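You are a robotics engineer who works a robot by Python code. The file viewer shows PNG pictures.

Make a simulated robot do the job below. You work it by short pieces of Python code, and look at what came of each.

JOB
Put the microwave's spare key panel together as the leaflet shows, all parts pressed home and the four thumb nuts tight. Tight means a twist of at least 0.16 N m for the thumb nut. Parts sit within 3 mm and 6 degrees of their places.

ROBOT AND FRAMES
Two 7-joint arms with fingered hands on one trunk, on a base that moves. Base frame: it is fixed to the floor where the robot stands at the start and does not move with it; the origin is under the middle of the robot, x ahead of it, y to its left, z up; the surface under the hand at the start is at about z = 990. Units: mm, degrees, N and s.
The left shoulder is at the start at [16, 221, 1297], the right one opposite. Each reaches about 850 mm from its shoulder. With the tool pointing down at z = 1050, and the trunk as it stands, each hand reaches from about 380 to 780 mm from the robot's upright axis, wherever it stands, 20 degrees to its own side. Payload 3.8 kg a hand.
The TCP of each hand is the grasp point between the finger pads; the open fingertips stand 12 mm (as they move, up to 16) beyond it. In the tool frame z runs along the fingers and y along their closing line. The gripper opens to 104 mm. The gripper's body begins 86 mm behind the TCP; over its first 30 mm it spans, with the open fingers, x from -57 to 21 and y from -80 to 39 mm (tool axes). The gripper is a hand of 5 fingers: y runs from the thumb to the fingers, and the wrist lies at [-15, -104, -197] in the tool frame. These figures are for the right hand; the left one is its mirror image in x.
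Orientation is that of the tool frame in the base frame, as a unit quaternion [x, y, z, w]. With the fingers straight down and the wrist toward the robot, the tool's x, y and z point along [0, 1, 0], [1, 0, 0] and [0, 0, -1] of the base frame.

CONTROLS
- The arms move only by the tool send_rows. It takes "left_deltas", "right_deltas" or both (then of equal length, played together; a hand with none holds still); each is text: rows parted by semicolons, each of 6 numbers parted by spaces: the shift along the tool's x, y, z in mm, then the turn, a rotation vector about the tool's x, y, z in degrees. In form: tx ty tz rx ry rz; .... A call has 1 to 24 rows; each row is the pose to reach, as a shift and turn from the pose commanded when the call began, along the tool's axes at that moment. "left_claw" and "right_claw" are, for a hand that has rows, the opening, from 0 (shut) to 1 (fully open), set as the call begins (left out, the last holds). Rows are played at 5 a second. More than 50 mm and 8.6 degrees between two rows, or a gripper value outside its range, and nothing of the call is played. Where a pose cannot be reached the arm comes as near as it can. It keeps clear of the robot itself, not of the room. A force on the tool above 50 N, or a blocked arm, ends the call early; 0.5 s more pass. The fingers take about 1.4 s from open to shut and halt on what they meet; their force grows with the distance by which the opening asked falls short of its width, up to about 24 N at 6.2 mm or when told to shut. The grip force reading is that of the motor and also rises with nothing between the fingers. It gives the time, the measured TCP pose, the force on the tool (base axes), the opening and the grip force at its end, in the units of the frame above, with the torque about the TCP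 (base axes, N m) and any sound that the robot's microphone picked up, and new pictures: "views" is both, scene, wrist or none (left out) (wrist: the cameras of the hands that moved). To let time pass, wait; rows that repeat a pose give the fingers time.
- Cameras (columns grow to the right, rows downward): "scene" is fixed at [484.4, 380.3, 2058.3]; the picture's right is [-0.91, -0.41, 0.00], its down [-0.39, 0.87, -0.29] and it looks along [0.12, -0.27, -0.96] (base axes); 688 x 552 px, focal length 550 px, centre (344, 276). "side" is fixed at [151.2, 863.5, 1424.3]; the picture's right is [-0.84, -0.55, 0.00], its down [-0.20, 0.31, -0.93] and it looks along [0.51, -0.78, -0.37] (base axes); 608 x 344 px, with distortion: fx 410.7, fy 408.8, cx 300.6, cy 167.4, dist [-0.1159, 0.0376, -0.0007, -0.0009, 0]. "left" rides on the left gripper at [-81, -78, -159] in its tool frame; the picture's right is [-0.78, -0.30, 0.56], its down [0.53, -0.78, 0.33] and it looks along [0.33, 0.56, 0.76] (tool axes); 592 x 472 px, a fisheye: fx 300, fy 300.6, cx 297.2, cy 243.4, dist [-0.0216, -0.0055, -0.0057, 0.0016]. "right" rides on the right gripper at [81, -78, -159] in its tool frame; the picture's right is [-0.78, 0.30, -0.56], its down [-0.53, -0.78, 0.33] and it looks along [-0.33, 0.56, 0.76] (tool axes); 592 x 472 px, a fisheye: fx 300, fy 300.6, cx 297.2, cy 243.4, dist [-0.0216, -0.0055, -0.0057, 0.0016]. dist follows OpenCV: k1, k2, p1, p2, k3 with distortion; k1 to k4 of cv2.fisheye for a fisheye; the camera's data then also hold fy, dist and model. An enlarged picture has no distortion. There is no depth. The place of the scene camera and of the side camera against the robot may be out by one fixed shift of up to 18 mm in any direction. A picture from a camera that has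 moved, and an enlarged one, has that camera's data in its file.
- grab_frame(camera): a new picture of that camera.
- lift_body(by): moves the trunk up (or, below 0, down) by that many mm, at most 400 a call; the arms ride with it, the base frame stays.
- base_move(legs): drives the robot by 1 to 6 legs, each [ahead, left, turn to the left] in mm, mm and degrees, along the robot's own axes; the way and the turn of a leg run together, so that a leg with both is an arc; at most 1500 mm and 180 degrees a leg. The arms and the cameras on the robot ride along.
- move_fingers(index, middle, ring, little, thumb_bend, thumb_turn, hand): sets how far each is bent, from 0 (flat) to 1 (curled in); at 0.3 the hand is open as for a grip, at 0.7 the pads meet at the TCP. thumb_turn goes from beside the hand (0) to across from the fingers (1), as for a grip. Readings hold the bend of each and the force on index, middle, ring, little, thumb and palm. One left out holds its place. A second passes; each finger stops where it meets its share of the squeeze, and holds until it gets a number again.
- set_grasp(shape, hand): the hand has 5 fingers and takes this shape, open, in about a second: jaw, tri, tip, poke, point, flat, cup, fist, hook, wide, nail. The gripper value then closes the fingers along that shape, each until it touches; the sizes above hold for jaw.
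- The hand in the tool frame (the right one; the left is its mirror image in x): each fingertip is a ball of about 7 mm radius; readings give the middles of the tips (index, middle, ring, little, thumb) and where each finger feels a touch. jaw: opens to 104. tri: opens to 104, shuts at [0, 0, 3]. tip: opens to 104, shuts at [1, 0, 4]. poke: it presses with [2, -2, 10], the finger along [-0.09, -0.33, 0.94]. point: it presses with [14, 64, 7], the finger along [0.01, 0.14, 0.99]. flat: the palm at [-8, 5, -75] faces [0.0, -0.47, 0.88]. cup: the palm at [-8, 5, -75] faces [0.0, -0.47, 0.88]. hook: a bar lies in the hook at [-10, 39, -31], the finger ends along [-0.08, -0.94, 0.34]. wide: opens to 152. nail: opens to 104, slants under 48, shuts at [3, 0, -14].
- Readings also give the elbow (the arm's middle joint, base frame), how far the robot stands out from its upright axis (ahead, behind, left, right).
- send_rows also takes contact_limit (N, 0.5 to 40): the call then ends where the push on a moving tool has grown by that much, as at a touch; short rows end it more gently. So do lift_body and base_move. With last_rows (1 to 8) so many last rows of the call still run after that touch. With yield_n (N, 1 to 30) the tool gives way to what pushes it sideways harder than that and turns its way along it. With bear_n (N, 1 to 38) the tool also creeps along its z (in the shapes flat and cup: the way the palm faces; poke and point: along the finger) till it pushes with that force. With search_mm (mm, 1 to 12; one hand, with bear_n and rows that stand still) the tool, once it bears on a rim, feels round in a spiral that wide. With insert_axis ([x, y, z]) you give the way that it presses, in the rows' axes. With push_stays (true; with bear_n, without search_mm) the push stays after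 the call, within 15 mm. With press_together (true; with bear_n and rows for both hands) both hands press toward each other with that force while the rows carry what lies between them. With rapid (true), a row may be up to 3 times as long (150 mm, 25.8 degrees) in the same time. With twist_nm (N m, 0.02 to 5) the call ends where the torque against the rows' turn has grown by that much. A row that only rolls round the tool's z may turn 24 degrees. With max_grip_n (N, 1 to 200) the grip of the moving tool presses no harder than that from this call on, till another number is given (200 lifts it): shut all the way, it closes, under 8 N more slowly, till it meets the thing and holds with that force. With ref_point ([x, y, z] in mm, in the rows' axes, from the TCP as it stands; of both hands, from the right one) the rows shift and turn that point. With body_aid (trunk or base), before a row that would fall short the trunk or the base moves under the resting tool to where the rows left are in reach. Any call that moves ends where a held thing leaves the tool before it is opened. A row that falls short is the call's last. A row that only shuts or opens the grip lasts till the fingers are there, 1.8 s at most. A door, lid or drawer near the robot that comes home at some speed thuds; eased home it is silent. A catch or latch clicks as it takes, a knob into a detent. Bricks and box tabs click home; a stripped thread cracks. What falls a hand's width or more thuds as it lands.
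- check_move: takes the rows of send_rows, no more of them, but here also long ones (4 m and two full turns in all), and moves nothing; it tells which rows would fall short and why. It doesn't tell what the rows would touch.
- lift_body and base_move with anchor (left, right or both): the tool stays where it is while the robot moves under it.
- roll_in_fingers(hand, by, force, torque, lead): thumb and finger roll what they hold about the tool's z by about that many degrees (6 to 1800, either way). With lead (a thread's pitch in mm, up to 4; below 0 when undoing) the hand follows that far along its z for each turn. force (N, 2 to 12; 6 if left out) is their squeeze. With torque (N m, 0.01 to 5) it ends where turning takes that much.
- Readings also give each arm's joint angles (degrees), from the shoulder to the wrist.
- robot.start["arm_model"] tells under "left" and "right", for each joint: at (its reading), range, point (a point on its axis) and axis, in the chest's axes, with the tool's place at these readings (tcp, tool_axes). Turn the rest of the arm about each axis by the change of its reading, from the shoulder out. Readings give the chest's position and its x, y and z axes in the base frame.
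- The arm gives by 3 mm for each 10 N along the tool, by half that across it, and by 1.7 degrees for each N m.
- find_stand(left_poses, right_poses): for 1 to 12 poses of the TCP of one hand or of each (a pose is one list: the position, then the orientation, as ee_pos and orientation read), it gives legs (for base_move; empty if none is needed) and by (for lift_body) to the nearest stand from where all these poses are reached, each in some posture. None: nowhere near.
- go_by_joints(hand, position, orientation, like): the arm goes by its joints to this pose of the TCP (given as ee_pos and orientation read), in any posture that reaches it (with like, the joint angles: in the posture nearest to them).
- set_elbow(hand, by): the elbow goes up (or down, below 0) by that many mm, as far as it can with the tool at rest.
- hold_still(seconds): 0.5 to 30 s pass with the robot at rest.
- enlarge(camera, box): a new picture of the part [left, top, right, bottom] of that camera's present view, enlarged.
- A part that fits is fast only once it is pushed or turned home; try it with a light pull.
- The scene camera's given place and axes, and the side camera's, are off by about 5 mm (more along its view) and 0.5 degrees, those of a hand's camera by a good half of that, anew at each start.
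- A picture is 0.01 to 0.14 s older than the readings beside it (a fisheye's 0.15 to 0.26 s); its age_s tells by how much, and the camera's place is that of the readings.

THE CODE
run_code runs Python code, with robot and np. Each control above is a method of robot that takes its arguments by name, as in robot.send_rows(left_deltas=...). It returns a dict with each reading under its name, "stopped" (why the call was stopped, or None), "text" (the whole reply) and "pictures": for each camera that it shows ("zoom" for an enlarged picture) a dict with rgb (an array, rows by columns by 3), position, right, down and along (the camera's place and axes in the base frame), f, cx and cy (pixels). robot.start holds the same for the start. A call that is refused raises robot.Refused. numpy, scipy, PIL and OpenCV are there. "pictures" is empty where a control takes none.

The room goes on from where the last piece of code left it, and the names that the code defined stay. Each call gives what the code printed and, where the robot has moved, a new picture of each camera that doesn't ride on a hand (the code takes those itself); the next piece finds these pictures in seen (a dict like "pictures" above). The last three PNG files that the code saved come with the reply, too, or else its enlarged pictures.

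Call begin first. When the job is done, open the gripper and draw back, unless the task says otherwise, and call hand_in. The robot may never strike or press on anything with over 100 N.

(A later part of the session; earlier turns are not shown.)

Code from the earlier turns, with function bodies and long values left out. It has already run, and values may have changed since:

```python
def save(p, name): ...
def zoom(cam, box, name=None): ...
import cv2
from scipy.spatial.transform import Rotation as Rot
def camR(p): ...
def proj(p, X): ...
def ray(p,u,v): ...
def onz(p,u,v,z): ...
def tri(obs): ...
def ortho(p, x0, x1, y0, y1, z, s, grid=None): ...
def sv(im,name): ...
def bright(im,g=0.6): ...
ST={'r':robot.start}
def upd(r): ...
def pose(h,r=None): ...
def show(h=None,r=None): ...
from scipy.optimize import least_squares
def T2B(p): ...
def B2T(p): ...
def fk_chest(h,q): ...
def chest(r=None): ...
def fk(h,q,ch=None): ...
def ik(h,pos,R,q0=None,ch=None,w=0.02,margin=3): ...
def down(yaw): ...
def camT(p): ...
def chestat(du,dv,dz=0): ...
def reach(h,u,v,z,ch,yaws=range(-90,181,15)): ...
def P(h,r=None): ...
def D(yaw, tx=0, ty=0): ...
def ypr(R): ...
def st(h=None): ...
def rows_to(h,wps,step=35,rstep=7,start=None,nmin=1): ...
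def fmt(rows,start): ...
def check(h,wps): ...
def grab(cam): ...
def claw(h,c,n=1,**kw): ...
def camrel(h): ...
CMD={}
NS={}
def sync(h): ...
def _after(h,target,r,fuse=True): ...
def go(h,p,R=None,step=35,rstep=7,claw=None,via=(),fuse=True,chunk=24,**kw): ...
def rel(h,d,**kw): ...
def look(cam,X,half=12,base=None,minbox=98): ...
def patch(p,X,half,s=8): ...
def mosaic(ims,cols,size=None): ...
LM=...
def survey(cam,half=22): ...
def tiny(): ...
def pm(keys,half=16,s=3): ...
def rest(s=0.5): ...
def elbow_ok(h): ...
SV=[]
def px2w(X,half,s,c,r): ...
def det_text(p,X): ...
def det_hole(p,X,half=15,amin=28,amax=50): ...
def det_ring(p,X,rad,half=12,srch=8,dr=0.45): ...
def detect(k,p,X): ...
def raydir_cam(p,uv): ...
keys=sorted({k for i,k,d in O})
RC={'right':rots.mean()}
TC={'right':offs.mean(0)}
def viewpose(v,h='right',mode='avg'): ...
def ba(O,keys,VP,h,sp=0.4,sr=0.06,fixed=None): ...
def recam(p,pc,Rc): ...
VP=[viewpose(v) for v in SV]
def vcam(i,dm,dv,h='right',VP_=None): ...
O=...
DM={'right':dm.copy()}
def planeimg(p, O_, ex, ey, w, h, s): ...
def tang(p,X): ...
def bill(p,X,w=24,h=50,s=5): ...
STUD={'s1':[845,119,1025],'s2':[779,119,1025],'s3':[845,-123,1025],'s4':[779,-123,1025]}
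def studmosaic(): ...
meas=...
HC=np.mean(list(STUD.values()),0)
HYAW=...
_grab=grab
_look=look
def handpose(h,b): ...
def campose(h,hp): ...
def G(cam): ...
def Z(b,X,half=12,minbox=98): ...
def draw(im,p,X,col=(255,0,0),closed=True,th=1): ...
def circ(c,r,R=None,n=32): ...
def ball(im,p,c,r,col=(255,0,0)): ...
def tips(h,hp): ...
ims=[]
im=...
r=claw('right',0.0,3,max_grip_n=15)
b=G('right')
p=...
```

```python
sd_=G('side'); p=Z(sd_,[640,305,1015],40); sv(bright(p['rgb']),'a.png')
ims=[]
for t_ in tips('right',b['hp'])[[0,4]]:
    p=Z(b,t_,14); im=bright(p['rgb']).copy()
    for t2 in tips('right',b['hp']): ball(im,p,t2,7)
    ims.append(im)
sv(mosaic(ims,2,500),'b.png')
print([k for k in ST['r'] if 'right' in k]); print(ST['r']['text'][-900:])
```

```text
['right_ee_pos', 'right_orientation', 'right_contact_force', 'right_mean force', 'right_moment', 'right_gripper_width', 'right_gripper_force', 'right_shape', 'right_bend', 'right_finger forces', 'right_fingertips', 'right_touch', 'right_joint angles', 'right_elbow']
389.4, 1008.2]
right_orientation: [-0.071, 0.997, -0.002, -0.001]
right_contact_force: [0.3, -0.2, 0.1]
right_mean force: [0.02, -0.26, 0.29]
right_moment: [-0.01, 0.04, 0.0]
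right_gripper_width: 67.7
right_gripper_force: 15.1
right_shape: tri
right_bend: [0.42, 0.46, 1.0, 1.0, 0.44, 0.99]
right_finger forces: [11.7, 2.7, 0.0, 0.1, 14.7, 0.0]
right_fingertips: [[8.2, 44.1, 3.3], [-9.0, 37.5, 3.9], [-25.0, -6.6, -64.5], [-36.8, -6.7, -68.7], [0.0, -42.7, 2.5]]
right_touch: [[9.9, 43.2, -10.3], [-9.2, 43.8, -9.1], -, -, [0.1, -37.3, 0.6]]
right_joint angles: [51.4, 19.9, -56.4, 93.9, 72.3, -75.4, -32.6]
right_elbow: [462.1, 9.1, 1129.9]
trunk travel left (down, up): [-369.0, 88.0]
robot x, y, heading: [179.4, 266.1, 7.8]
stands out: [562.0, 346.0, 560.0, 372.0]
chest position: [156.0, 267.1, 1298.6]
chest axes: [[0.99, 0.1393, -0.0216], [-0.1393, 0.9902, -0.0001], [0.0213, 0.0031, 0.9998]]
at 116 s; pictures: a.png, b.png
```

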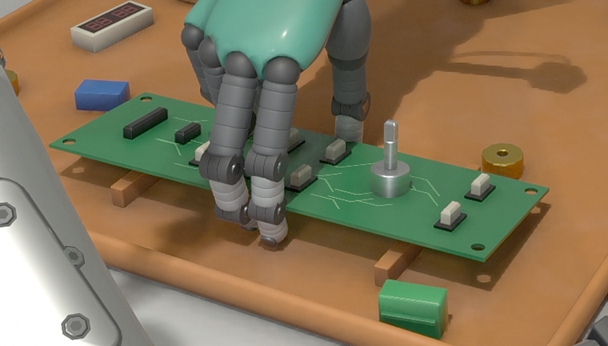

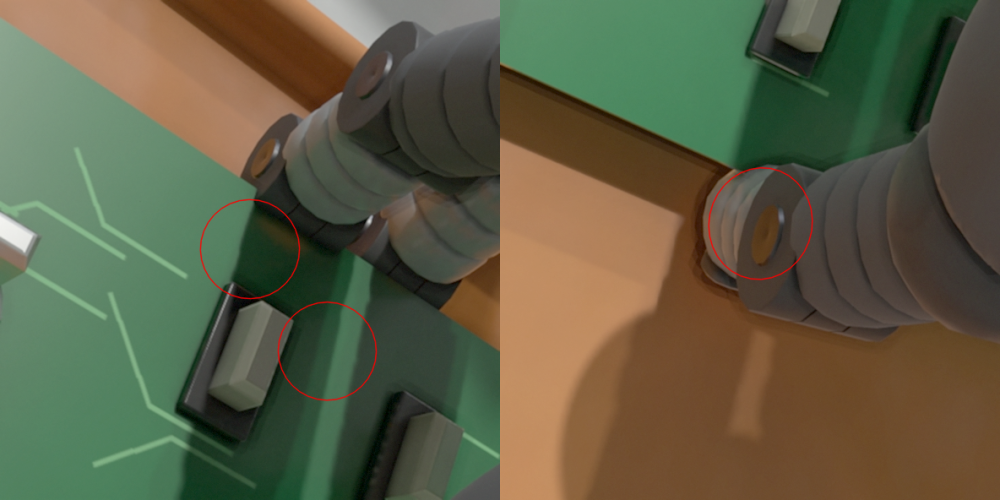

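```python
for c_ in [0.64,0.7,0.76,0.82,0.88,1.0]:
    r=claw('right',c_,2); print(c_,r['right_gripper_width'],r['right_finger forces'],r.get('right_touch'),r.get('sound'))
rest(); b=G('right')
for k in ['bh3','bh4','bh2']:
    p=Z(b,LM[k],12); d=det_hole(p,LM[k],10) if p else None; print(k,None if d is None else d[0]-LM[k])
tiny()
```

```text
0.64 70.1 [9.3, 2.2, 0.0, 0.0, 11.3, 0.1] [[8.6, 42.6, -10.1], [-8.8, 43.9, -9.5], None, None, [0.2, -37.4, 1.0]] None
0.7 72.4 [0.7, 0.5, 0.1, 0.0, 0.9, 0.1] [[8.8, 42.8, -8.8], [-8.8, 43.3, -8.7], None, None, [0.6, -39.2, 0.6]] None
0.76 78.9 [1.7, 2.2, 0.0, 0.0, 4.3, 0.0] [[8.8, 43.2, -5.9], [-8.9, 43.6, -5.6], None, None, [-0.2, -38.5, 1.4]] None
0.82 82.9 [0.0, 0.4, 0.0, 0.1, 0.1, 0.0] [None, [-9.4, 42.1, -1.0], None, None, None] None
0.88 93.7 [0.1, 0.1, 0.0, 0.0, 0.0, 0.0] None None
1.0 97.7 [0.0, 0.1, 0.1, 0.0, 0.1, 0.0] None None
bh3 [-0.197 -1.528  0.   ]
bh4 [ 0.114 -1.613  0.   ]
bh2 [ 0.758 -0.346  0.   ]
at 126 s; pictures: scene, side, t.png
```

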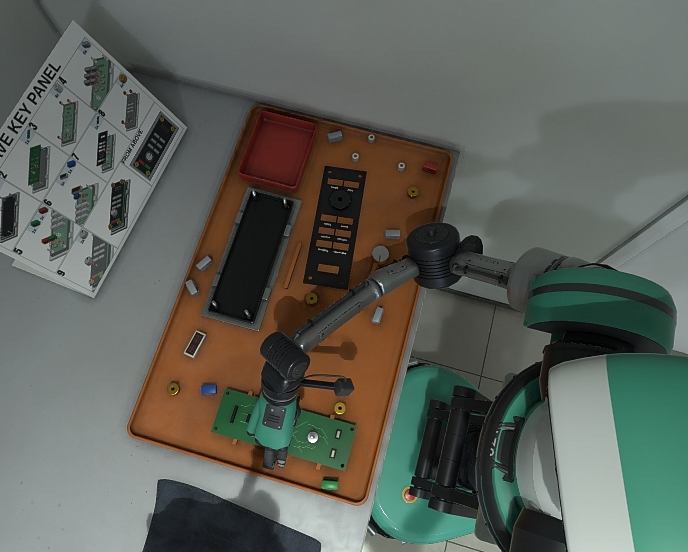

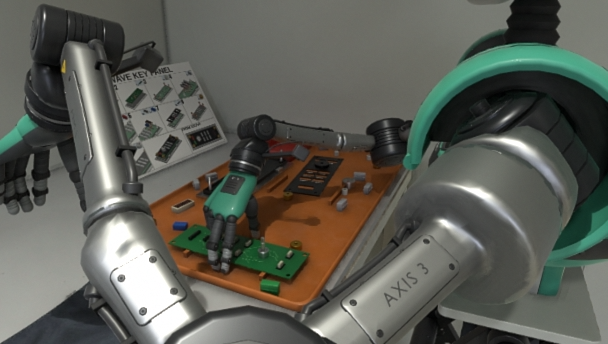

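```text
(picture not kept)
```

```python
go('right',[638,304.3,1012.2],D(90)); st('right')
for c_ in [0.86,0.8,0.76,0.72]:
    r=claw('right',c_,3); print(c_,r['right_gripper_width'],r['right_finger forces'],r.get('right_touch'),np.array(r['right_fingertips'])[[0,1,4]].tolist())
rest(); b=G('right')
for k in ['bh3','bh4','bh2']:
    p=Z(b,LM[k],12); d=det_hole(p,LM[k],10) if p else None; print(k,None if d is None else d[0]-LM[k])
sd_=G('side'); p=Z(sd_,[640,305,1015],40); sv(bright(p['rgb']),'a.png')
```

```text
right T[ 636.8  305.2 1012.5] yaw 90.1 lean[-0.1 -0.2] F[ 0.8 -0.8 -0.1] M[-0.02  0.   -0.01] w 97.7 ff [0.0, 0.0, 0.0, 0.0, 0.0, 0.1] J[ 52  20 -56  94  72 -76 -32] elb[ 462  -53 1130]
0.86 88.5 [0.0, 0.0, 0.0, 0.0, 0.0, 0.0] None [[8.8, 52.8, 3.6], [-8.3, 51.9, 4.0], [0.6, -52.2, 2.2]]
0.8 82.3 [0.1, 0.0, 0.0, 0.1, 0.0, 0.0] None [[9.0, 49.0, 3.9], [-9.0, 49.0, 3.8], [-0.5, -50.4, 2.2]]
0.76 81.1 [0.4, 0.3, 0.0, 0.0, 0.5, 0.0] [[9.3, 39.6, 3.8], [-8.9, 39.8, 3.4], None, None, [-0.2, -41.9, 3.6]] [[9.3, 46.7, 4.2], [-8.7, 46.2, 3.8], [-0.2, -49.0, 2.6]]
0.72 78.7 [6.6, 6.8, 0.0, 0.0, 13.4, 0.0] [[8.0, 39.8, 3.2], [-8.9, 39.6, 3.6], None, None, [-0.1, -41.0, 2.5]] [[8.1, 45.0, 3.9], [-8.6, 45.9, 3.9], [0.0, -46.7, 2.0]]
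bh3 [ 0.427 -1.426  0.   ]
bh4 [ 0.676 -1.524  0.   ]
bh2 [ 1.096 -0.394  0.   ]
at 134 s; pictures: scene, side, a.png
```

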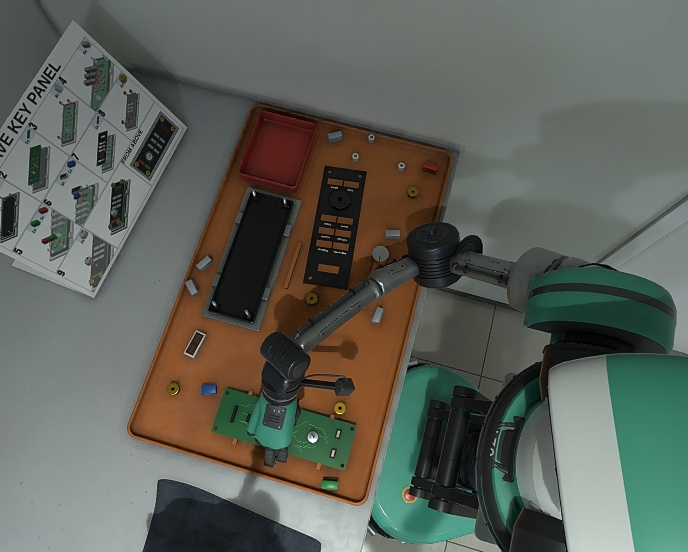

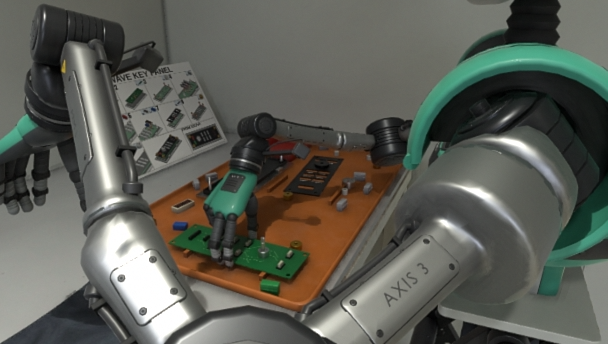

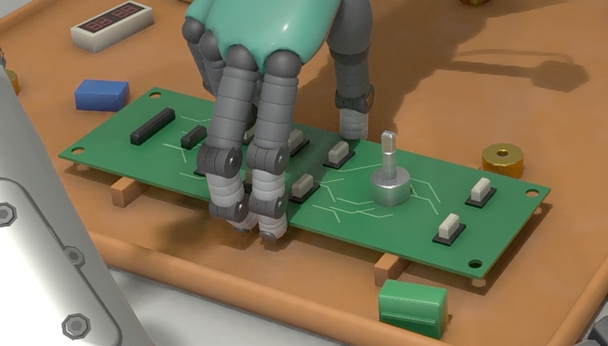

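```python
def ba(O,keys,VP,h,sp=0.4,sr=0.05,pri=()):
    nv=len(VP); X0=np.array([LM[k] for k in keys],float)
    ii=np.array([o[0] for o in O]); kk=np.array([keys.index(o[1]) for o in O]); dd=np.array([o[2] for o in O])
    pv=np.array([v[0] for v in VP]); Rv=Rot.concatenate([v[1] for v in VP])
    def f(x,full=False):
        dm=x[:6]; dv=x[6:6+6*nv].reshape(nv,6); X=X0+x[6+6*nv:].reshape(-1,3)
        R=Rv*Rot.from_rotvec(np.radians(dv[:,3:])); pc=pv+dv[:,:3]+R.apply(TC[h]+dm[:3]); Rc=R*RC[h]*Rot.from_rotvec(np.radians(dm[3:]))
        c=Rc[ii].inv().apply(X[kk]-pc[ii]); n=np.linalg.norm(c,axis=1,keepdims=True); e=(c-dd*n)
        if full: return dm,dv,X,e
        return np.r_[(e/0.12).ravel(),(dv[:,:3]/sp).ravel(),(dv[:,3:]/sr).ravel(),dm[:3]/3,dm[3:]/0.4,[(X[keys.index(k),a]-val)/sg for k,a,val,sg in pri]]
    s=least_squares(f,np.zeros(6+6*nv+3*len(keys)))
    return f(s.x,True)+(np.sqrt(np.diag(np.linalg.pinv(s.jac.T@s.jac))),s.cost)
old={k:[(i,raydir_cam(SV[i]['cpics'][k],proj(SV[i]['cpics'][k],STUD[k]+tang(SV[i]['cpics'][k],STUD[k])*0)[0])) for i in m] for k,m in meas.items()}
print(ba(O,keys,VP,'right')[-1])
dm,dv,X,e,sd,cost=ba(O,keys,VP,'right',pri=[('bh2',2,1009.2,0.3)]); print(dm,cost)
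for k,x in zip(keys,X): LM[k]=x
DM['right']=dm.copy()
for i,v in enumerate(SV):
    pc,Rc=vcam(i,dm,dv); v['cpics']={k:recam(p,pc,Rc) for k,p in v['pics'].items()}; v['cbase']=recam(v['base'],pc,Rc)
for k in STUD:
    obs=[]
    for i,d in old[k]:
        p=SV[i]['cpics'][k]; obs.append((p,p['cx']+p['f']*d[0]/d[2],p['cy']+p['f']*d[1]/d[2]))
    STUD[k]=tri(obs)[0]
print(STUD,{k:LM[k] for k in ['bh1','bh2','bh3','bh4','t1','n3']})
def pnp(obs,model,p0,R0_,sig=0.12,pp=5,pr=3):
    # obs: (pic, uv, key); returns pose of the model
    rs=[ray(p,*uv) for p,uv,k in obs]; M=np.array([model[k] for p,uv,k in obs],float)
    o=np.array([a for a,b in rs]); w=np.array([b for a,b in rs])
    def f(x):
        X=p0+x[:3]+(Rot.from_rotvec(np.radians(x[3:]))*R0_).apply(M); d=X-o; e=d-w*(d*w).sum(1,keepdims=True)
        return np.r_[e.ravel()/sig,x[:3]/pp,x[3:]/pr]
    s=least_squares(f,np.zeros(6)); x=s.x
    return p0+x[:3],Rot.from_rotvec(np.radians(x[3:]))*R0_,np.abs(s.fun[:-6]).max()*sig,np.sqrt(np.diag(np.linalg.inv(s.jac.T@s.jac)))
# board frame = table axes as it will sit: +y knob end, +x far side
BM={'bh1':[33,-121,0],'bh2':[-33,-121,0],'bh3':[33,121,0],'bh4':[-33,121,0]}
def boardpose(b,p0,R0_,ks=('bh2','bh3','bh4'),**kw):
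    obs=[]
    for k in ks:
        X=p0+R0_.apply(BM[k]); p=Z(b,X,12)
        d=det_hole(p,X,10) if p else None
        if d is not None: obs.append((p,proj(p,d[0])[0],k))
    return pnp(obs,BM,p0,R0_,**kw)+([o[2] for o in obs],)
b=G('right'); bp,bR,err,sd,ks=boardpose(b,np.array([643,304.5,1009.0]),Rot.from_euler('z',90,degrees=True))
hp=b['hp']; inh=(hp[1].inv().apply(bp-hp[0]),hp[1].inv()*bR); print(bp,bR.as_euler('zyx',degrees=True),err,sd,ks,inh[0])
rel('right',[0,0,20],step=5); rest(); st('right'); print(ST['r']['right_mean force'],ST['r']['right_touch'])
b=G('right'); hp=b['hp']; bp,bR,err,sd,ks=boardpose(b,hp[0]+hp[1].apply(inh[0]),hp[1]*inh[1])
inh=(hp[1].inv().apply(bp-hp[0]),hp[1].inv()*bR); print(bp,bR.as_euler('zyx',degrees=True),err,sd,ks,inh[0])
sd_=G('side'); p=Z(sd_,[640,305,1025],40); sv(bright(p['rgb']),'a.png')
```

```text
68.60148988108605
[-1.47   1.284  2.731  0.134  0.073  0.052] 71.75304715376413
{'s1': array([ 838.237,  119.424, 1046.03 ]), 's2': array([ 772.627,  119.321, 1045.997]), 's3': array([ 839.667, -122.237, 1046.003]), 's4': array([ 773.665, -122.424, 1045.999])} {'bh1': array([ 763.685,  337.679, 1008.544]), 'bh2': array([ 763.654,  271.842, 1008.924]), 'bh3': array([ 522.177,  337.808, 1008.793]), 'bh4': array([ 521.883,  272.138, 1008.784]), 't1': array([673.636, -54.731, 998.599]), 'n3': array([ 665.329,   52.633, 1007.77 ])}
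[ 643.65   303.882 1008.806] [90.323  0.392 -1.094] 0.03206662194622112 [0.56  0.433 0.512 1.77  0.967 0.288] ['bh2', 'bh3', 'bh4'] [-6.516 -0.717  3.344]
STOPPED: stopped in row 4 (right hand): the held thing left the tool; the commanded pose is now the measured one
right T[ 638.4  305.  1031.9] yaw 90.1 lean[-0.2  0.1] F[-0.2  0.1 -0.2] M[ 0.    0.01 -0.01] w 77.7 ff [0.0, 0.0, 0.1, 0.1, 0.0, 0.0] J[ 54  20 -56  95  74 -77 -31] elb[ 466  -56 1140]
Traceback (most recent call last):
  File "code32", line 47, in <module>
    rel('right',[0,0,20],step=5); rest(); st('right'); print(ST['r']['right_mean force'],ST['r']['right_touch'])
                                                                                         ~~~~~~~^^^^^^^^^^^^^^^
KeyError: 'right_touch'
at 136 s; pictures: scene, side, 583_zoom.png, 584_zoom.png, 585_zoom.png
```

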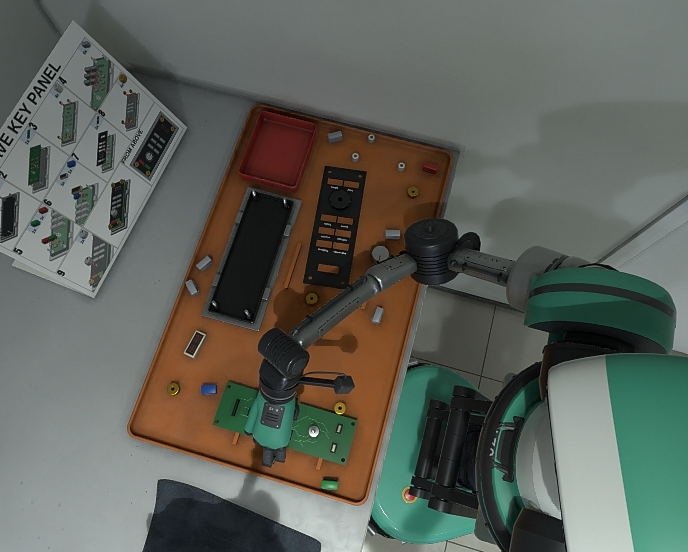

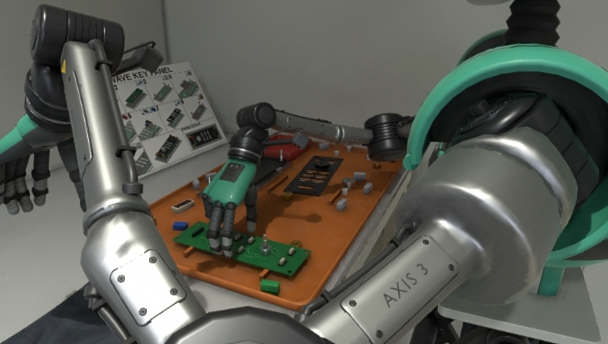

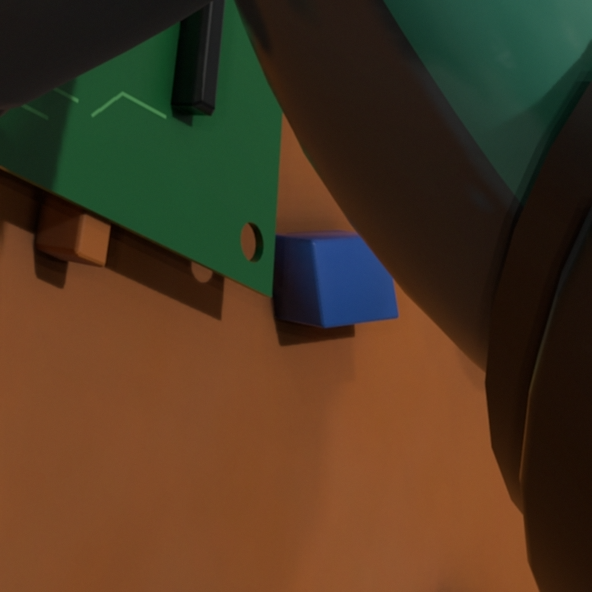

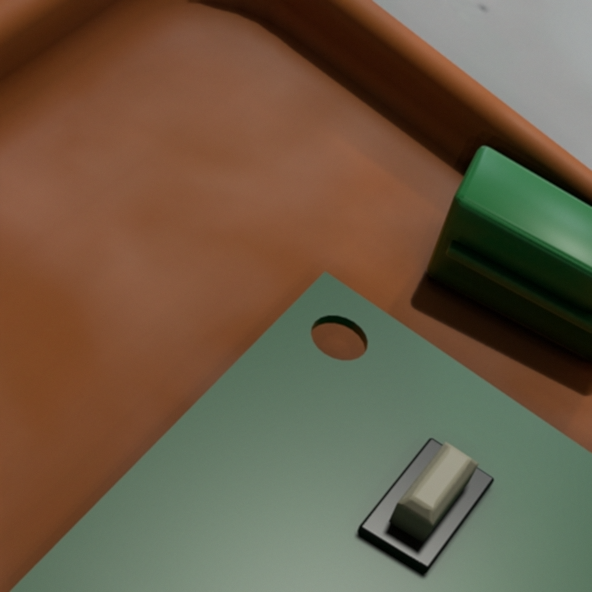

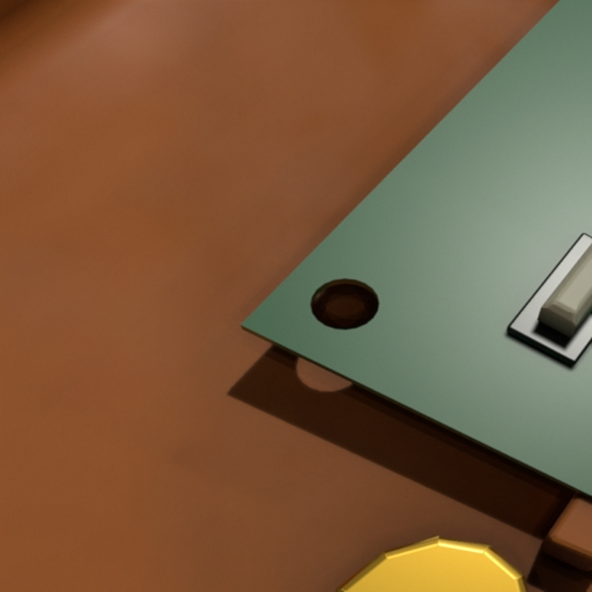

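```python
print(ST['r'].get('sound'), ST['r']['right_fingertips'])
sd_=G('side'); p=Z(sd_,[640,295,1015],48); sv(bright(p['rgb']),'a.png')
b=G('right'); p=Z(b,[600,295,1007],70); sv(bright(p['rgb']),'b.png')
```

```text
None [[9.0, 44.4, 4.3], [-8.1, 43.8, 3.9], [-24.9, -7.4, -55.7], [-35.4, -8.0, -61.9], [-0.7, -45.6, 4.0]]
at 136 s; pictures: a.png, b.png
```

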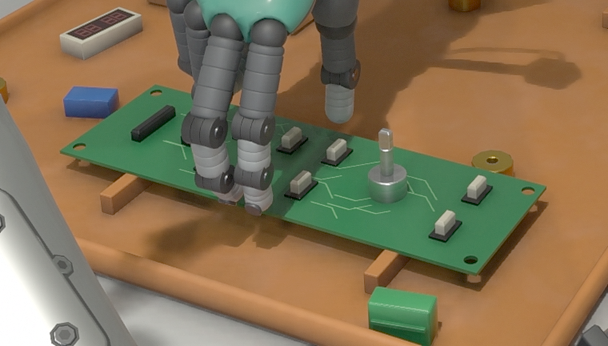

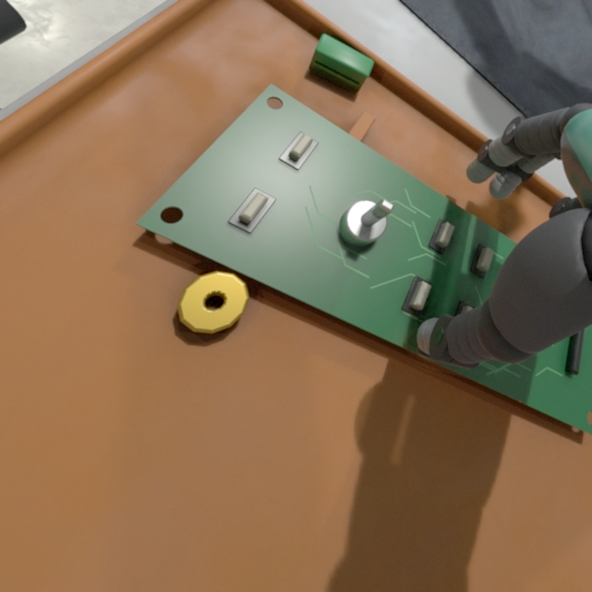

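```python
claw('right',1.0,2); rest(); b=G('right')
for it in range(2):
    bp,bR,err,sd,ks=boardpose(b,np.array([643,295,1008.8]) if it==0 else bp,Rot.from_euler('z',90,degrees=True) if it==0 else bR,pr=1); print(bp,bR.as_euler('zyx',degrees=True),err,ks)
byaw=bR.as_euler('zyx',degrees=True)[0]
gp=bp+bR.apply([0,6,0])
go('right',[gp[0],gp[1],1030],D(byaw))
r=go('right',[gp[0],gp[1],1008.0],D(byaw),step=5,contact_limit=4); st('right')
def tc(h='right'):
    r=ST['r']; t=r.get(h+'_touch'); print(' w',r[h+'_gripper_width'],'ff',r[h+'_finger forces'],'touch',t,'tips',np.array(r[h+'_fingertips'])[[0,1,4]].tolist(),'F',np.round(B2T(r.get(h+'_mean force',r[h+'_contact_force'])),2))
for c_ in [0.8,0.74,0.68,0.6]:
    r=claw('right',c_,3,max_grip_n=14); tc()
sd_=G('side'); p=Z(sd_,[640,295,1015],48); sv(bright(p['rgb']),'a.png')
```

```text
[ 643.852  293.409 1008.348] [89.634 -0.044 -0.396] 0.042478488958117566 ['bh2', 'bh3', 'bh4']
[ 643.871  293.384 1008.416] [89.657  0.081 -0.67 ] 0.04262943330121516 ['bh2', 'bh3', 'bh4']
right T[ 638.3  292.9 1009.6] yaw 89.7 lean[0.1 0.2] F[0.2 0.3 0.2] M[-0.02  0.    0.  ] w 98.4 ff [0.0, 0.1, 0.0, 0.1, 0.1, 0.1] J[ 51  22 -56  96  74 -74 -33] elb[ 453  -68 1130]
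 w 84.2 ff [0.1, 0.0, 0.1, 0.0, 0.0, 0.0] touch None tips [[8.8, 48.7, 3.8], [-8.2, 48.5, 4.0], [-0.1, -50.1, 2.2]] F [ 0.04  0.11 -0.19]
 w 75.4 ff [2.1, 0.0, 0.1, 0.0, 2.0, 0.0] touch [[9.3, 41.8, -7.8], None, None, None, [0.7, -38.9, 0.4]] tips [[8.8, 44.9, 4.0], [-8.9, 44.1, 4.1], [-0.6, -45.4, 3.4]] F [-0.09 -0.03 -0.13]
 w 70.6 ff [4.0, 0.0, 0.0, 0.0, 4.3, 0.0] touch [[8.6, 42.4, -10.1], None, None, None, [-0.7, -38.6, 0.7]] tips [[9.3, 44.3, 3.6], [-9.2, 40.2, 4.5], [-0.2, -43.9, 3.1]] F [0.04 0.04 0.15]
 w 69.6 ff [11.2, 2.5, 0.1, 0.0, 13.6, 0.0] touch [[8.8, 42.2, -11.8], [-9.2, 43.4, -10.3], None, None, [0.4, -38.8, 1.6]] tips [[8.5, 43.0, 4.0], [-9.0, 37.2, 3.3], [0.2, -42.9, 3.3]] F [-0.04  0.09  0.28]
at 150 s; pictures: scene, side, a.png
```

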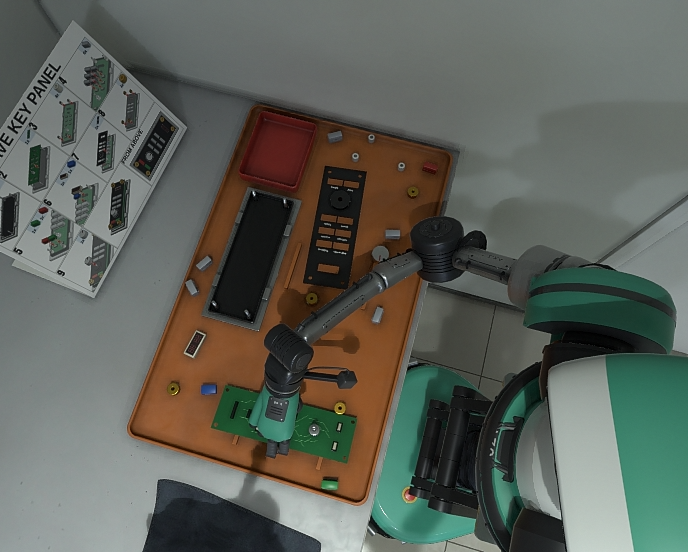

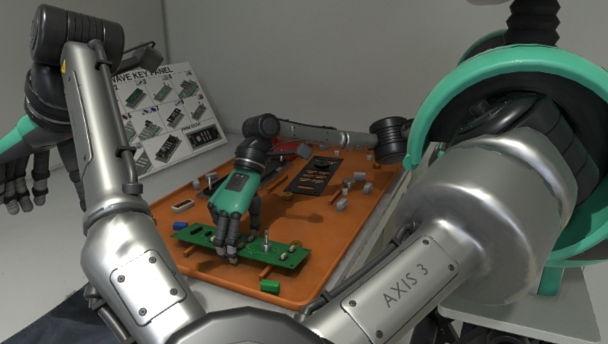

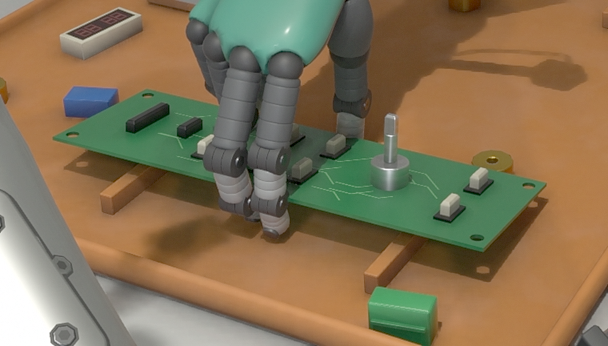

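```python
rel('right',[0,0,-1.0],contact_limit=3); rest(); st('right'); tc()
for i in range(3):
    rel('right',[0,0,3]); rest(1.0); tc()
st('right')
sd_=G('side'); p=Z(sd_,[640,295,1020],48); sv(bright(p['rgb']),'a.png')
```

```text
right T[ 638.6  293.1 1009.3] yaw 89.6 lean[0.1 0.1] F[-0.6  0.4 -0.5] M[-0.06  0.04 -0.01] w 69.3 ff [11.2, 2.4, 0.1, 0.0, 13.6, 0.0] J[ 51  22 -56  96  73 -74 -33] elb[ 453  -68 1130]
 w 69.3 ff [11.2, 2.4, 0.1, 0.0, 13.6, 0.0] touch [[9.3, 41.5, -11.0], [-9.2, 42.9, -9.9], None, None, [-0.2, -38.4, 0.5]] tips [[8.5, 43.0, 4.0], [-9.0, 37.2, 3.3], [0.2, -42.9, 3.3]] F [-0.11  0.12  0.09]
 w 68.6 ff [10.8, 2.7, 0.0, 0.1, 13.7, 0.0] touch [[10.0, 42.9, -12.3], [-8.8, 43.8, -10.1], None, None, [0.3, -38.5, 0.6]] tips [[9.0, 43.2, 2.7], [-9.0, 37.2, 3.3], [0.3, -43.3, 3.3]] F [-0.13  0.4  -0.79]
 w 68.6 ff [10.8, 2.7, 0.0, 0.0, 13.6, 0.0] touch [[9.9, 42.5, -12.0], [-9.8, 42.9, -10.8], None, None, [0.6, -37.8, 0.8]] tips [[9.0, 43.2, 2.7], [-9.0, 37.2, 3.3], [0.3, -43.3, 3.3]] F [ 0.02 -0.01 -0.98]
 w 68.6 ff [10.7, 2.7, 0.1, 0.1, 13.7, 0.0] touch [[10.8, 43.1, -12.4], [-9.7, 43.6, -11.6], None, None, [1.0, -38.7, 1.0]] tips [[9.0, 43.2, 2.7], [-9.0, 37.2, 3.3], [0.3, -43.3, 3.3]] F [ 0.12  0.02 -0.56]
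right T[ 639.   292.8 1016.3] yaw 89.6 lean[0.1 0.2] F[-0.9  0.  -1.5] M[0.   0.   0.03] w 68.6 ff [10.7, 2.7, 0.1, 0.1, 13.7, 0.0] J[ 52  22 -56  96  74 -75 -32] elb[ 459  -68 1134]
at 156 s; pictures: scene, side, a.png
```

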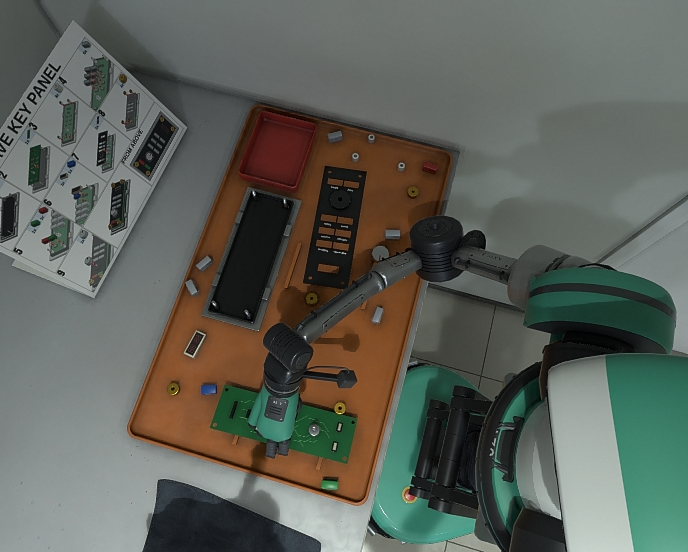

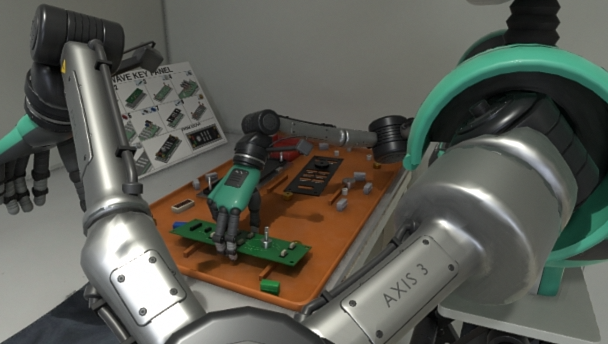

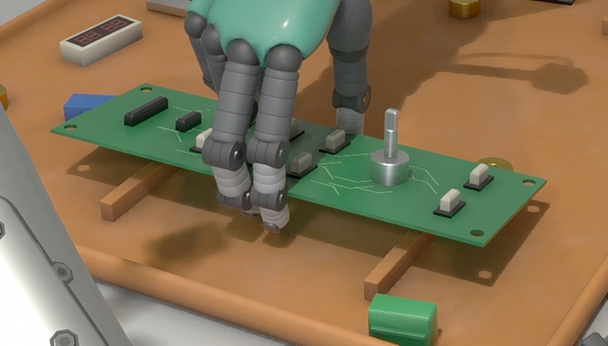

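```python
for k in STUD: LM[k]=STUD[k]
sc=G('scene'); sd_=G('side')
FP={}
ims=[]
for cam,b in [('scene',sc),('side',sd_)]:
    for k in ['s1','s2','s3','s4','n1','n3','t1','t2','t7','t8']:
        p=Z(b,LM[k],12); FP[cam,k]=p
        u,v=proj(p,LM[k])[0]; M=np.float32([[1,0,-u+100],[0,1,-v+100]])
        im=bright(cv2.warpAffine(np.asarray(p['rgb']).astype(np.uint8),M,(200,200))).copy(); cv2.drawMarker(im,(100,100),(255,0,0),0,10,1); cv2.putText(im,k,(2,12),0,.5,(255,255,0),1); ims.append(im)
sv(mosaic(ims,5),'a.png')
```

```text
at 156 s; pictures: a.png
```

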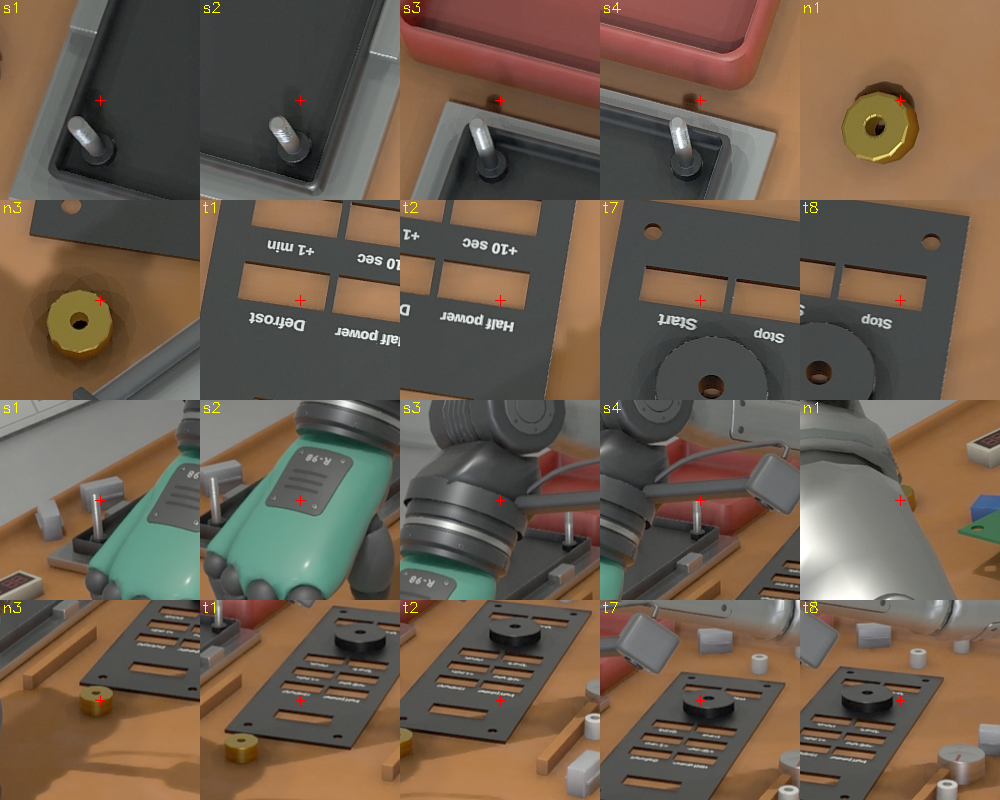

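```python
def camfit(obs,p0,sp=10,sr=0.5,sig=0.15):
    # obs: (pic, uv, X). all pics share one camera
    dd=np.array([raydir_cam(p,uv) for p,uv,X in obs]); XX=np.array([X for p,uv,X in obs],float); Rc0=Rot.from_matrix(camR(p0).T)
    def f(x):
        c=(Rc0*Rot.from_rotvec(np.radians(x[3:]))).inv().apply(XX-p0['position']-x[:3]); e=c-dd*np.linalg.norm(c,axis=1,keepdims=True)
        return np.r_[e.ravel()/sig,x[:3]/sp,x[3:]/sr]
    s=least_squares(f,np.zeros(6),loss='soft_l1'); x=s.x
    return p0['position']+x[:3],Rc0*Rot.from_rotvec(np.radians(x[3:])),x,np.round(np.linalg.norm(s.fun[:-6].reshape(-1,3),axis=1)*sig,2)
man={'s1':(76,123),'s2':(76,124),'s3':(77,124),'s4':(78,123),'n1':(75,127),'n3':(79,121),'t1':(77,122),'t2':(77,121),'t7':(77,122),'t8':(77,122)}
obs={k:(FP['scene',k],proj(FP['scene',k],LM[k])[0]+np.array(m)-100,LM[k]) for k,m in man.items()}
pc,Rc,x,res=camfit(list(obs.values()),sc,sig=.3); print(x,res)
for k in ['n1','n3','t1','t2','t7','t8']:
    q=recam(FP['scene',k],pc,Rc); d=det_ring(q,LM[k],3.2,half=9,srch=2) if k[0]=='n' else det_text(q,LM[k])
    obs[k]=(FP['scene',k],proj(q,d[0])[0],LM[k])
pc,Rc,x,res=camfit(list(obs.values()),sc,sig=.2); print(x,res)
FIX={'scene':(pc,Rc)}
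_G=G
def G(cam):
    b=_G(cam)
    if cam in FIX: b=recam(b,*FIX[cam])
    return b
def boardpose2(bs,p0,R0_,model=None,**kw):
    obs=[]; model=model or BM
    for b,ks in bs:
        for k in ks:
            X=p0+R0_.apply(model[k]); p=Z(b,X,12)
            d=det_hole(p,X,11,amin=33,amax=55) if p else None
            if d is not None: obs.append((p,proj(p,d[0])[0],k))
    return pnp(obs,model,p0,R0_,**kw)+([o[2] for o in obs],)
b=G('right'); sc=G('scene'); hp=b['hp']
p0=np.array([644,295,1021.]); Rb=Rot.from_euler('x',8.5,degrees=True)*Rot.from_euler('z',90,degrees=True)
for it in range(2):
    p0,Rb,err,sd,ks=boardpose2([(b,['bh2','bh3','bh4']),(sc,list(BM))],p0,Rb); print(p0,Rb.as_euler('zyx',degrees=True),err,sd,ks)
inh=(hp[1].inv().apply(p0-hp[0]),hp[1].inv()*Rb); print(inh[0]); tiny()
```

```text
[-5.035  1.154 -2.004  0.552  0.173  0.188] [0.23 0.34 0.35 0.53 0.19 0.55 0.23 0.34 0.13 0.02]
[-7.335  2.286 -3.657  0.651  0.063  0.243] [0.17 0.44 0.43 0.6  0.15 0.25 0.09 0.08 0.22 0.33]
[ 643.211  294.761 1022.548] [91.902 -0.138  7.857] 0.4117060182490775 [0.059 0.051 0.126 0.315 0.088 0.024] ['bh2', 'bh3', 'bh4', 'bh1', 'bh2', 'bh3', 'bh4']
[ 643.21   294.771 1022.532] [91.897 -0.13   7.812] 0.4077796495786501 [0.059 0.051 0.126 0.316 0.085 0.024] ['bh2', 'bh3', 'bh4', 'bh1', 'bh2', 'bh3', 'bh4']
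[-4.913  2.189 -6.235]
at 156 s; pictures: t.png
```

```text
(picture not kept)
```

```python
def Rz(a): return Rot.from_euler('z',a,degrees=True)
def handfor(p,R,inh):
    Rh=R*inh[1].inv(); return np.array(p,float)-Rh.apply(inh[0]),Rh
def goobj(h,p,R,inh,**kw): return go(h,*handfor(p,R,inh),**kw)
r=goobj('right',[643,295,1085],Rz(90),inh,step=10,rstep=2); tc()
if not r['stopped']:
    r=goobj('right',[730,150,1090],Rz(45),inh,step=15,rstep=4); tc()
if not r['stopped']:
    r=goobj('right',[HC[0],HC[1],1085],Rz(HYAW),inh,step=15,rstep=4); rest(); tc(); st('right')
HC=np.mean(list(STUD.values()),0); HYAW=np.degrees(np.arctan2((STUD['s3']+STUD['s4']-STUD['s1']-STUD['s2'])[0],-(STUD['s3']+STUD['s4']-STUD['s1']-STUD['s2'])[1])); print(HC,HYAW)
b=G('right'); sv(bright(b['rgb']),'a.png')
```

```text
w 69.2 ff [10.9, 2.5, 0.0, 0.1, 13.1, 0.1] touch [[8.5, 42.9, -11.1], [-9.1, 43.2, -10.5], None, None, [1.2, -38.0, 1.0]] tips [[8.1, 42.8, 4.6], [-9.0, 37.2, 3.3], [0.8, -42.9, 3.0]] F [ 0.03 -0.51 -1.1 ]
 w 68.2 ff [10.8, 2.7, 0.0, 0.0, 13.5, 0.0] touch [[9.4, 41.7, -11.3], [-9.7, 42.5, -10.8], None, None, [0.1, -37.8, 1.0]] tips [[9.7, 41.7, 3.2], [-8.3, 36.3, 4.2], [-0.6, -43.4, 3.1]] F [ 0.38 -0.15 -0.4 ]
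 w 66.7 ff [10.9, 2.3, 0.0, 0.0, 13.1, 0.0] touch [[9.6, 41.8, -12.8], [-8.6, 43.5, -11.0], None, None, [0.2, -37.8, 0.3]] tips [[8.3, 41.6, 2.7], [-9.1, 37.2, 3.8], [0.1, -43.1, 3.2]] F [ 0.31  0.49 -0.5 ]
right T[ 803.4    2.7 1081.1] yaw -1.9 lean[-7.6  0. ] F[-0.2  0.2  0.2] M[-0.01 -0.03  0.  ] w 66.7 ff [10.9, 2.3, 0.0, 0.0, 13.1, 0.0] J[ 60  40 -45  86  47 -85  31] elb[ 446 -152 1194]
[ 806.049   -1.479 1046.007] 0.29247186637827527
at 164 s; pictures: scene, side, a.png
```

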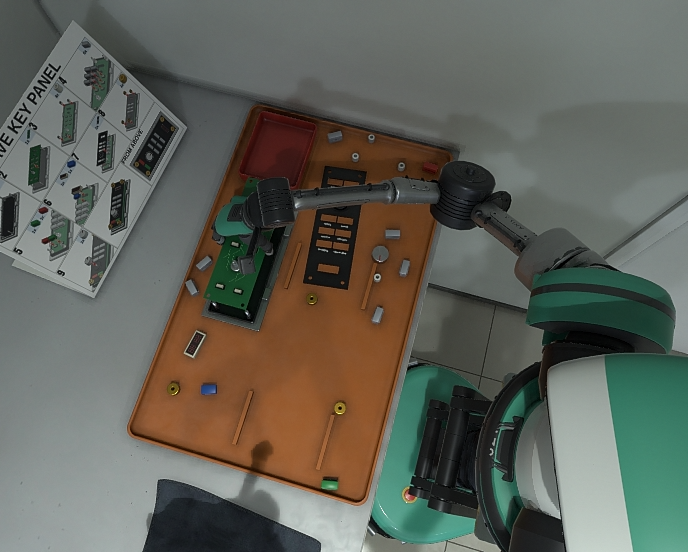

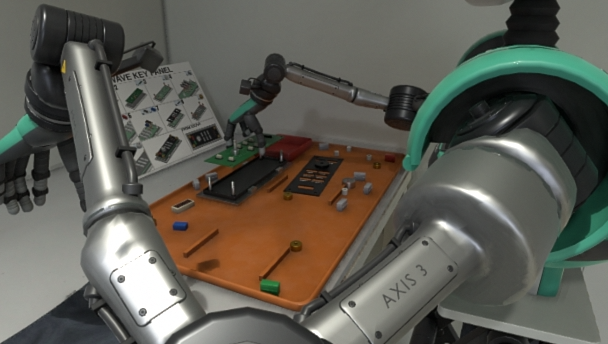

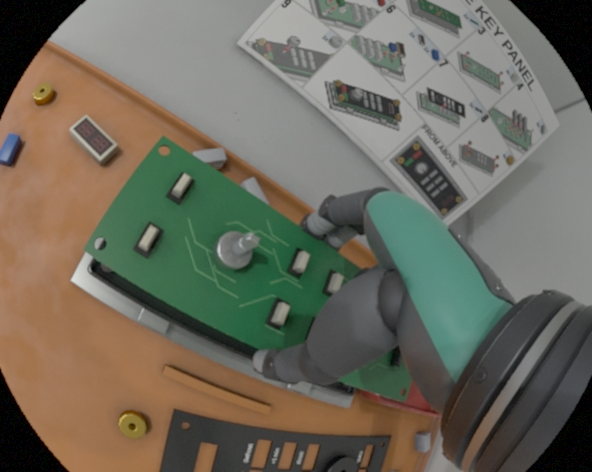

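```python
def refine(b,ks,verbose=True,sp=0.45,sr=0.06):
    obs=[]
    for k in ks:
        p=Z(b,LM[k],16 if k[0]=='t' else 10)
        if p is None: continue
        d=det_ring(p,LM[k],3.2,half=9,srch=2) if k[0]=='n' else detect(k,p,LM[k])
        if d is not None and np.linalg.norm(d[0]-LM[k])<2.5: obs.append((p,proj(p,d[0])[0],LM[k]))
    if not obs: return b
    pc,Rc,x,res=camfit(obs,b,sp=sp,sr=sr)
    if verbose: print('refine',np.round(x,2),res)
    q=recam(b,pc,Rc); h=b['cam']
    Rh=Rc*(RC[h]*Rot.from_rotvec(np.radians(DM[h][3:]))).inv(); q['hp']=(pc-Rh.apply(TC[h]+DM[h][:3]),Rh)
    return q
def measboard(inh):
    b=refine(G('right'),['n1','n3','t1','t3']); sc=G('scene'); hp=b['hp']
    p0,Rb,err,sd,ks=boardpose2([(b,['bh2','bh3','bh4']),(sc,list(BM))],hp[0]+hp[1].apply(inh[0]),hp[1]*inh[1]); print(p0,Rb.as_euler('zyx',degrees=True),err,ks)
    for k,s in [('bh1','s3'),('bh2','s4'),('bh3','s1'),('bh4','s2')]: print(' ',k,np.round(p0+Rb.apply(BM[k])-STUD[s],2),end='')
    print()
    return b,sc,p0,Rb,(CMD['right'][1].inv().apply(p0-CMD['right'][0]),CMD['right'][1].inv()*Rb)
b,sc,p0,Rb,inh=measboard(inh)
goobj('right',[HC[0],HC[1],1054],Rz(HYAW),inh,step=8,fuse=False,contact_limit=3); rest(); tc()
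b,sc,p0,Rb,inh=measboard(inh)
ims=[]
for bb,k,s in [(b,'bh3','s1'),(b,'bh4','s2'),(b,'bh2','s4'),(sc,'bh1','s3'),(sc,'bh3','s1'),(sc,'bh4','s2')]:
    X=p0+Rb.apply(BM[k]); p=Z(bb,X,12); im=bright(patch(p,X,12,12)).copy(); ims.append(im)
sv(mosaic(ims,3),'a.png')
```

```text
refine [-0.39 -0.2  -0.42 -0.07  0.01 -0.05] [0.1  0.27 0.05 0.09]
[ 805.459   -3.043 1085.416] [ 0.026 -0.893  0.378] 0.24931042977749132 ['bh3', 'bh4', 'bh1', 'bh3', 'bh4']
  bh1 [-1.16 -1.79 39.13]  bh2 [-1.15 -1.63 38.11]  bh3 [ 0.16 -1.46 40.7 ]  bh4 [-0.22 -1.38 39.7 ]
 w 67.4 ff [10.4, 2.6, 0.1, 0.1, 13.3, 0.0] touch [[10.7, 42.6, -11.0], [-8.8, 42.8, -11.7], None, None, [-0.3, -37.6, 0.1]] tips [[8.6, 42.6, 3.2], [-9.1, 37.2, 3.8], [0.1, -43.1, 3.2]] F [ 0.03 -0.14 -0.56]
refine [-0.08 -0.14  0.25 -0.11  0.02  0.08] [0.09 0.1 ]
[ 806.231   -1.02  1054.   ] [ 0.789 -0.203 -1.134] 0.19466277073263782 ['bh2', 'bh3', 'bh4', 'bh1', 'bh3', 'bh4']
  bh1 [ 1.23  0.71 10.51]  bh2 [ 1.23 -0.02 10.29]  bh3 [-0.68  0.98  5.68]  bh4 [-1.06  0.17  5.49]
at 166 s; pictures: scene, side, a.png
```

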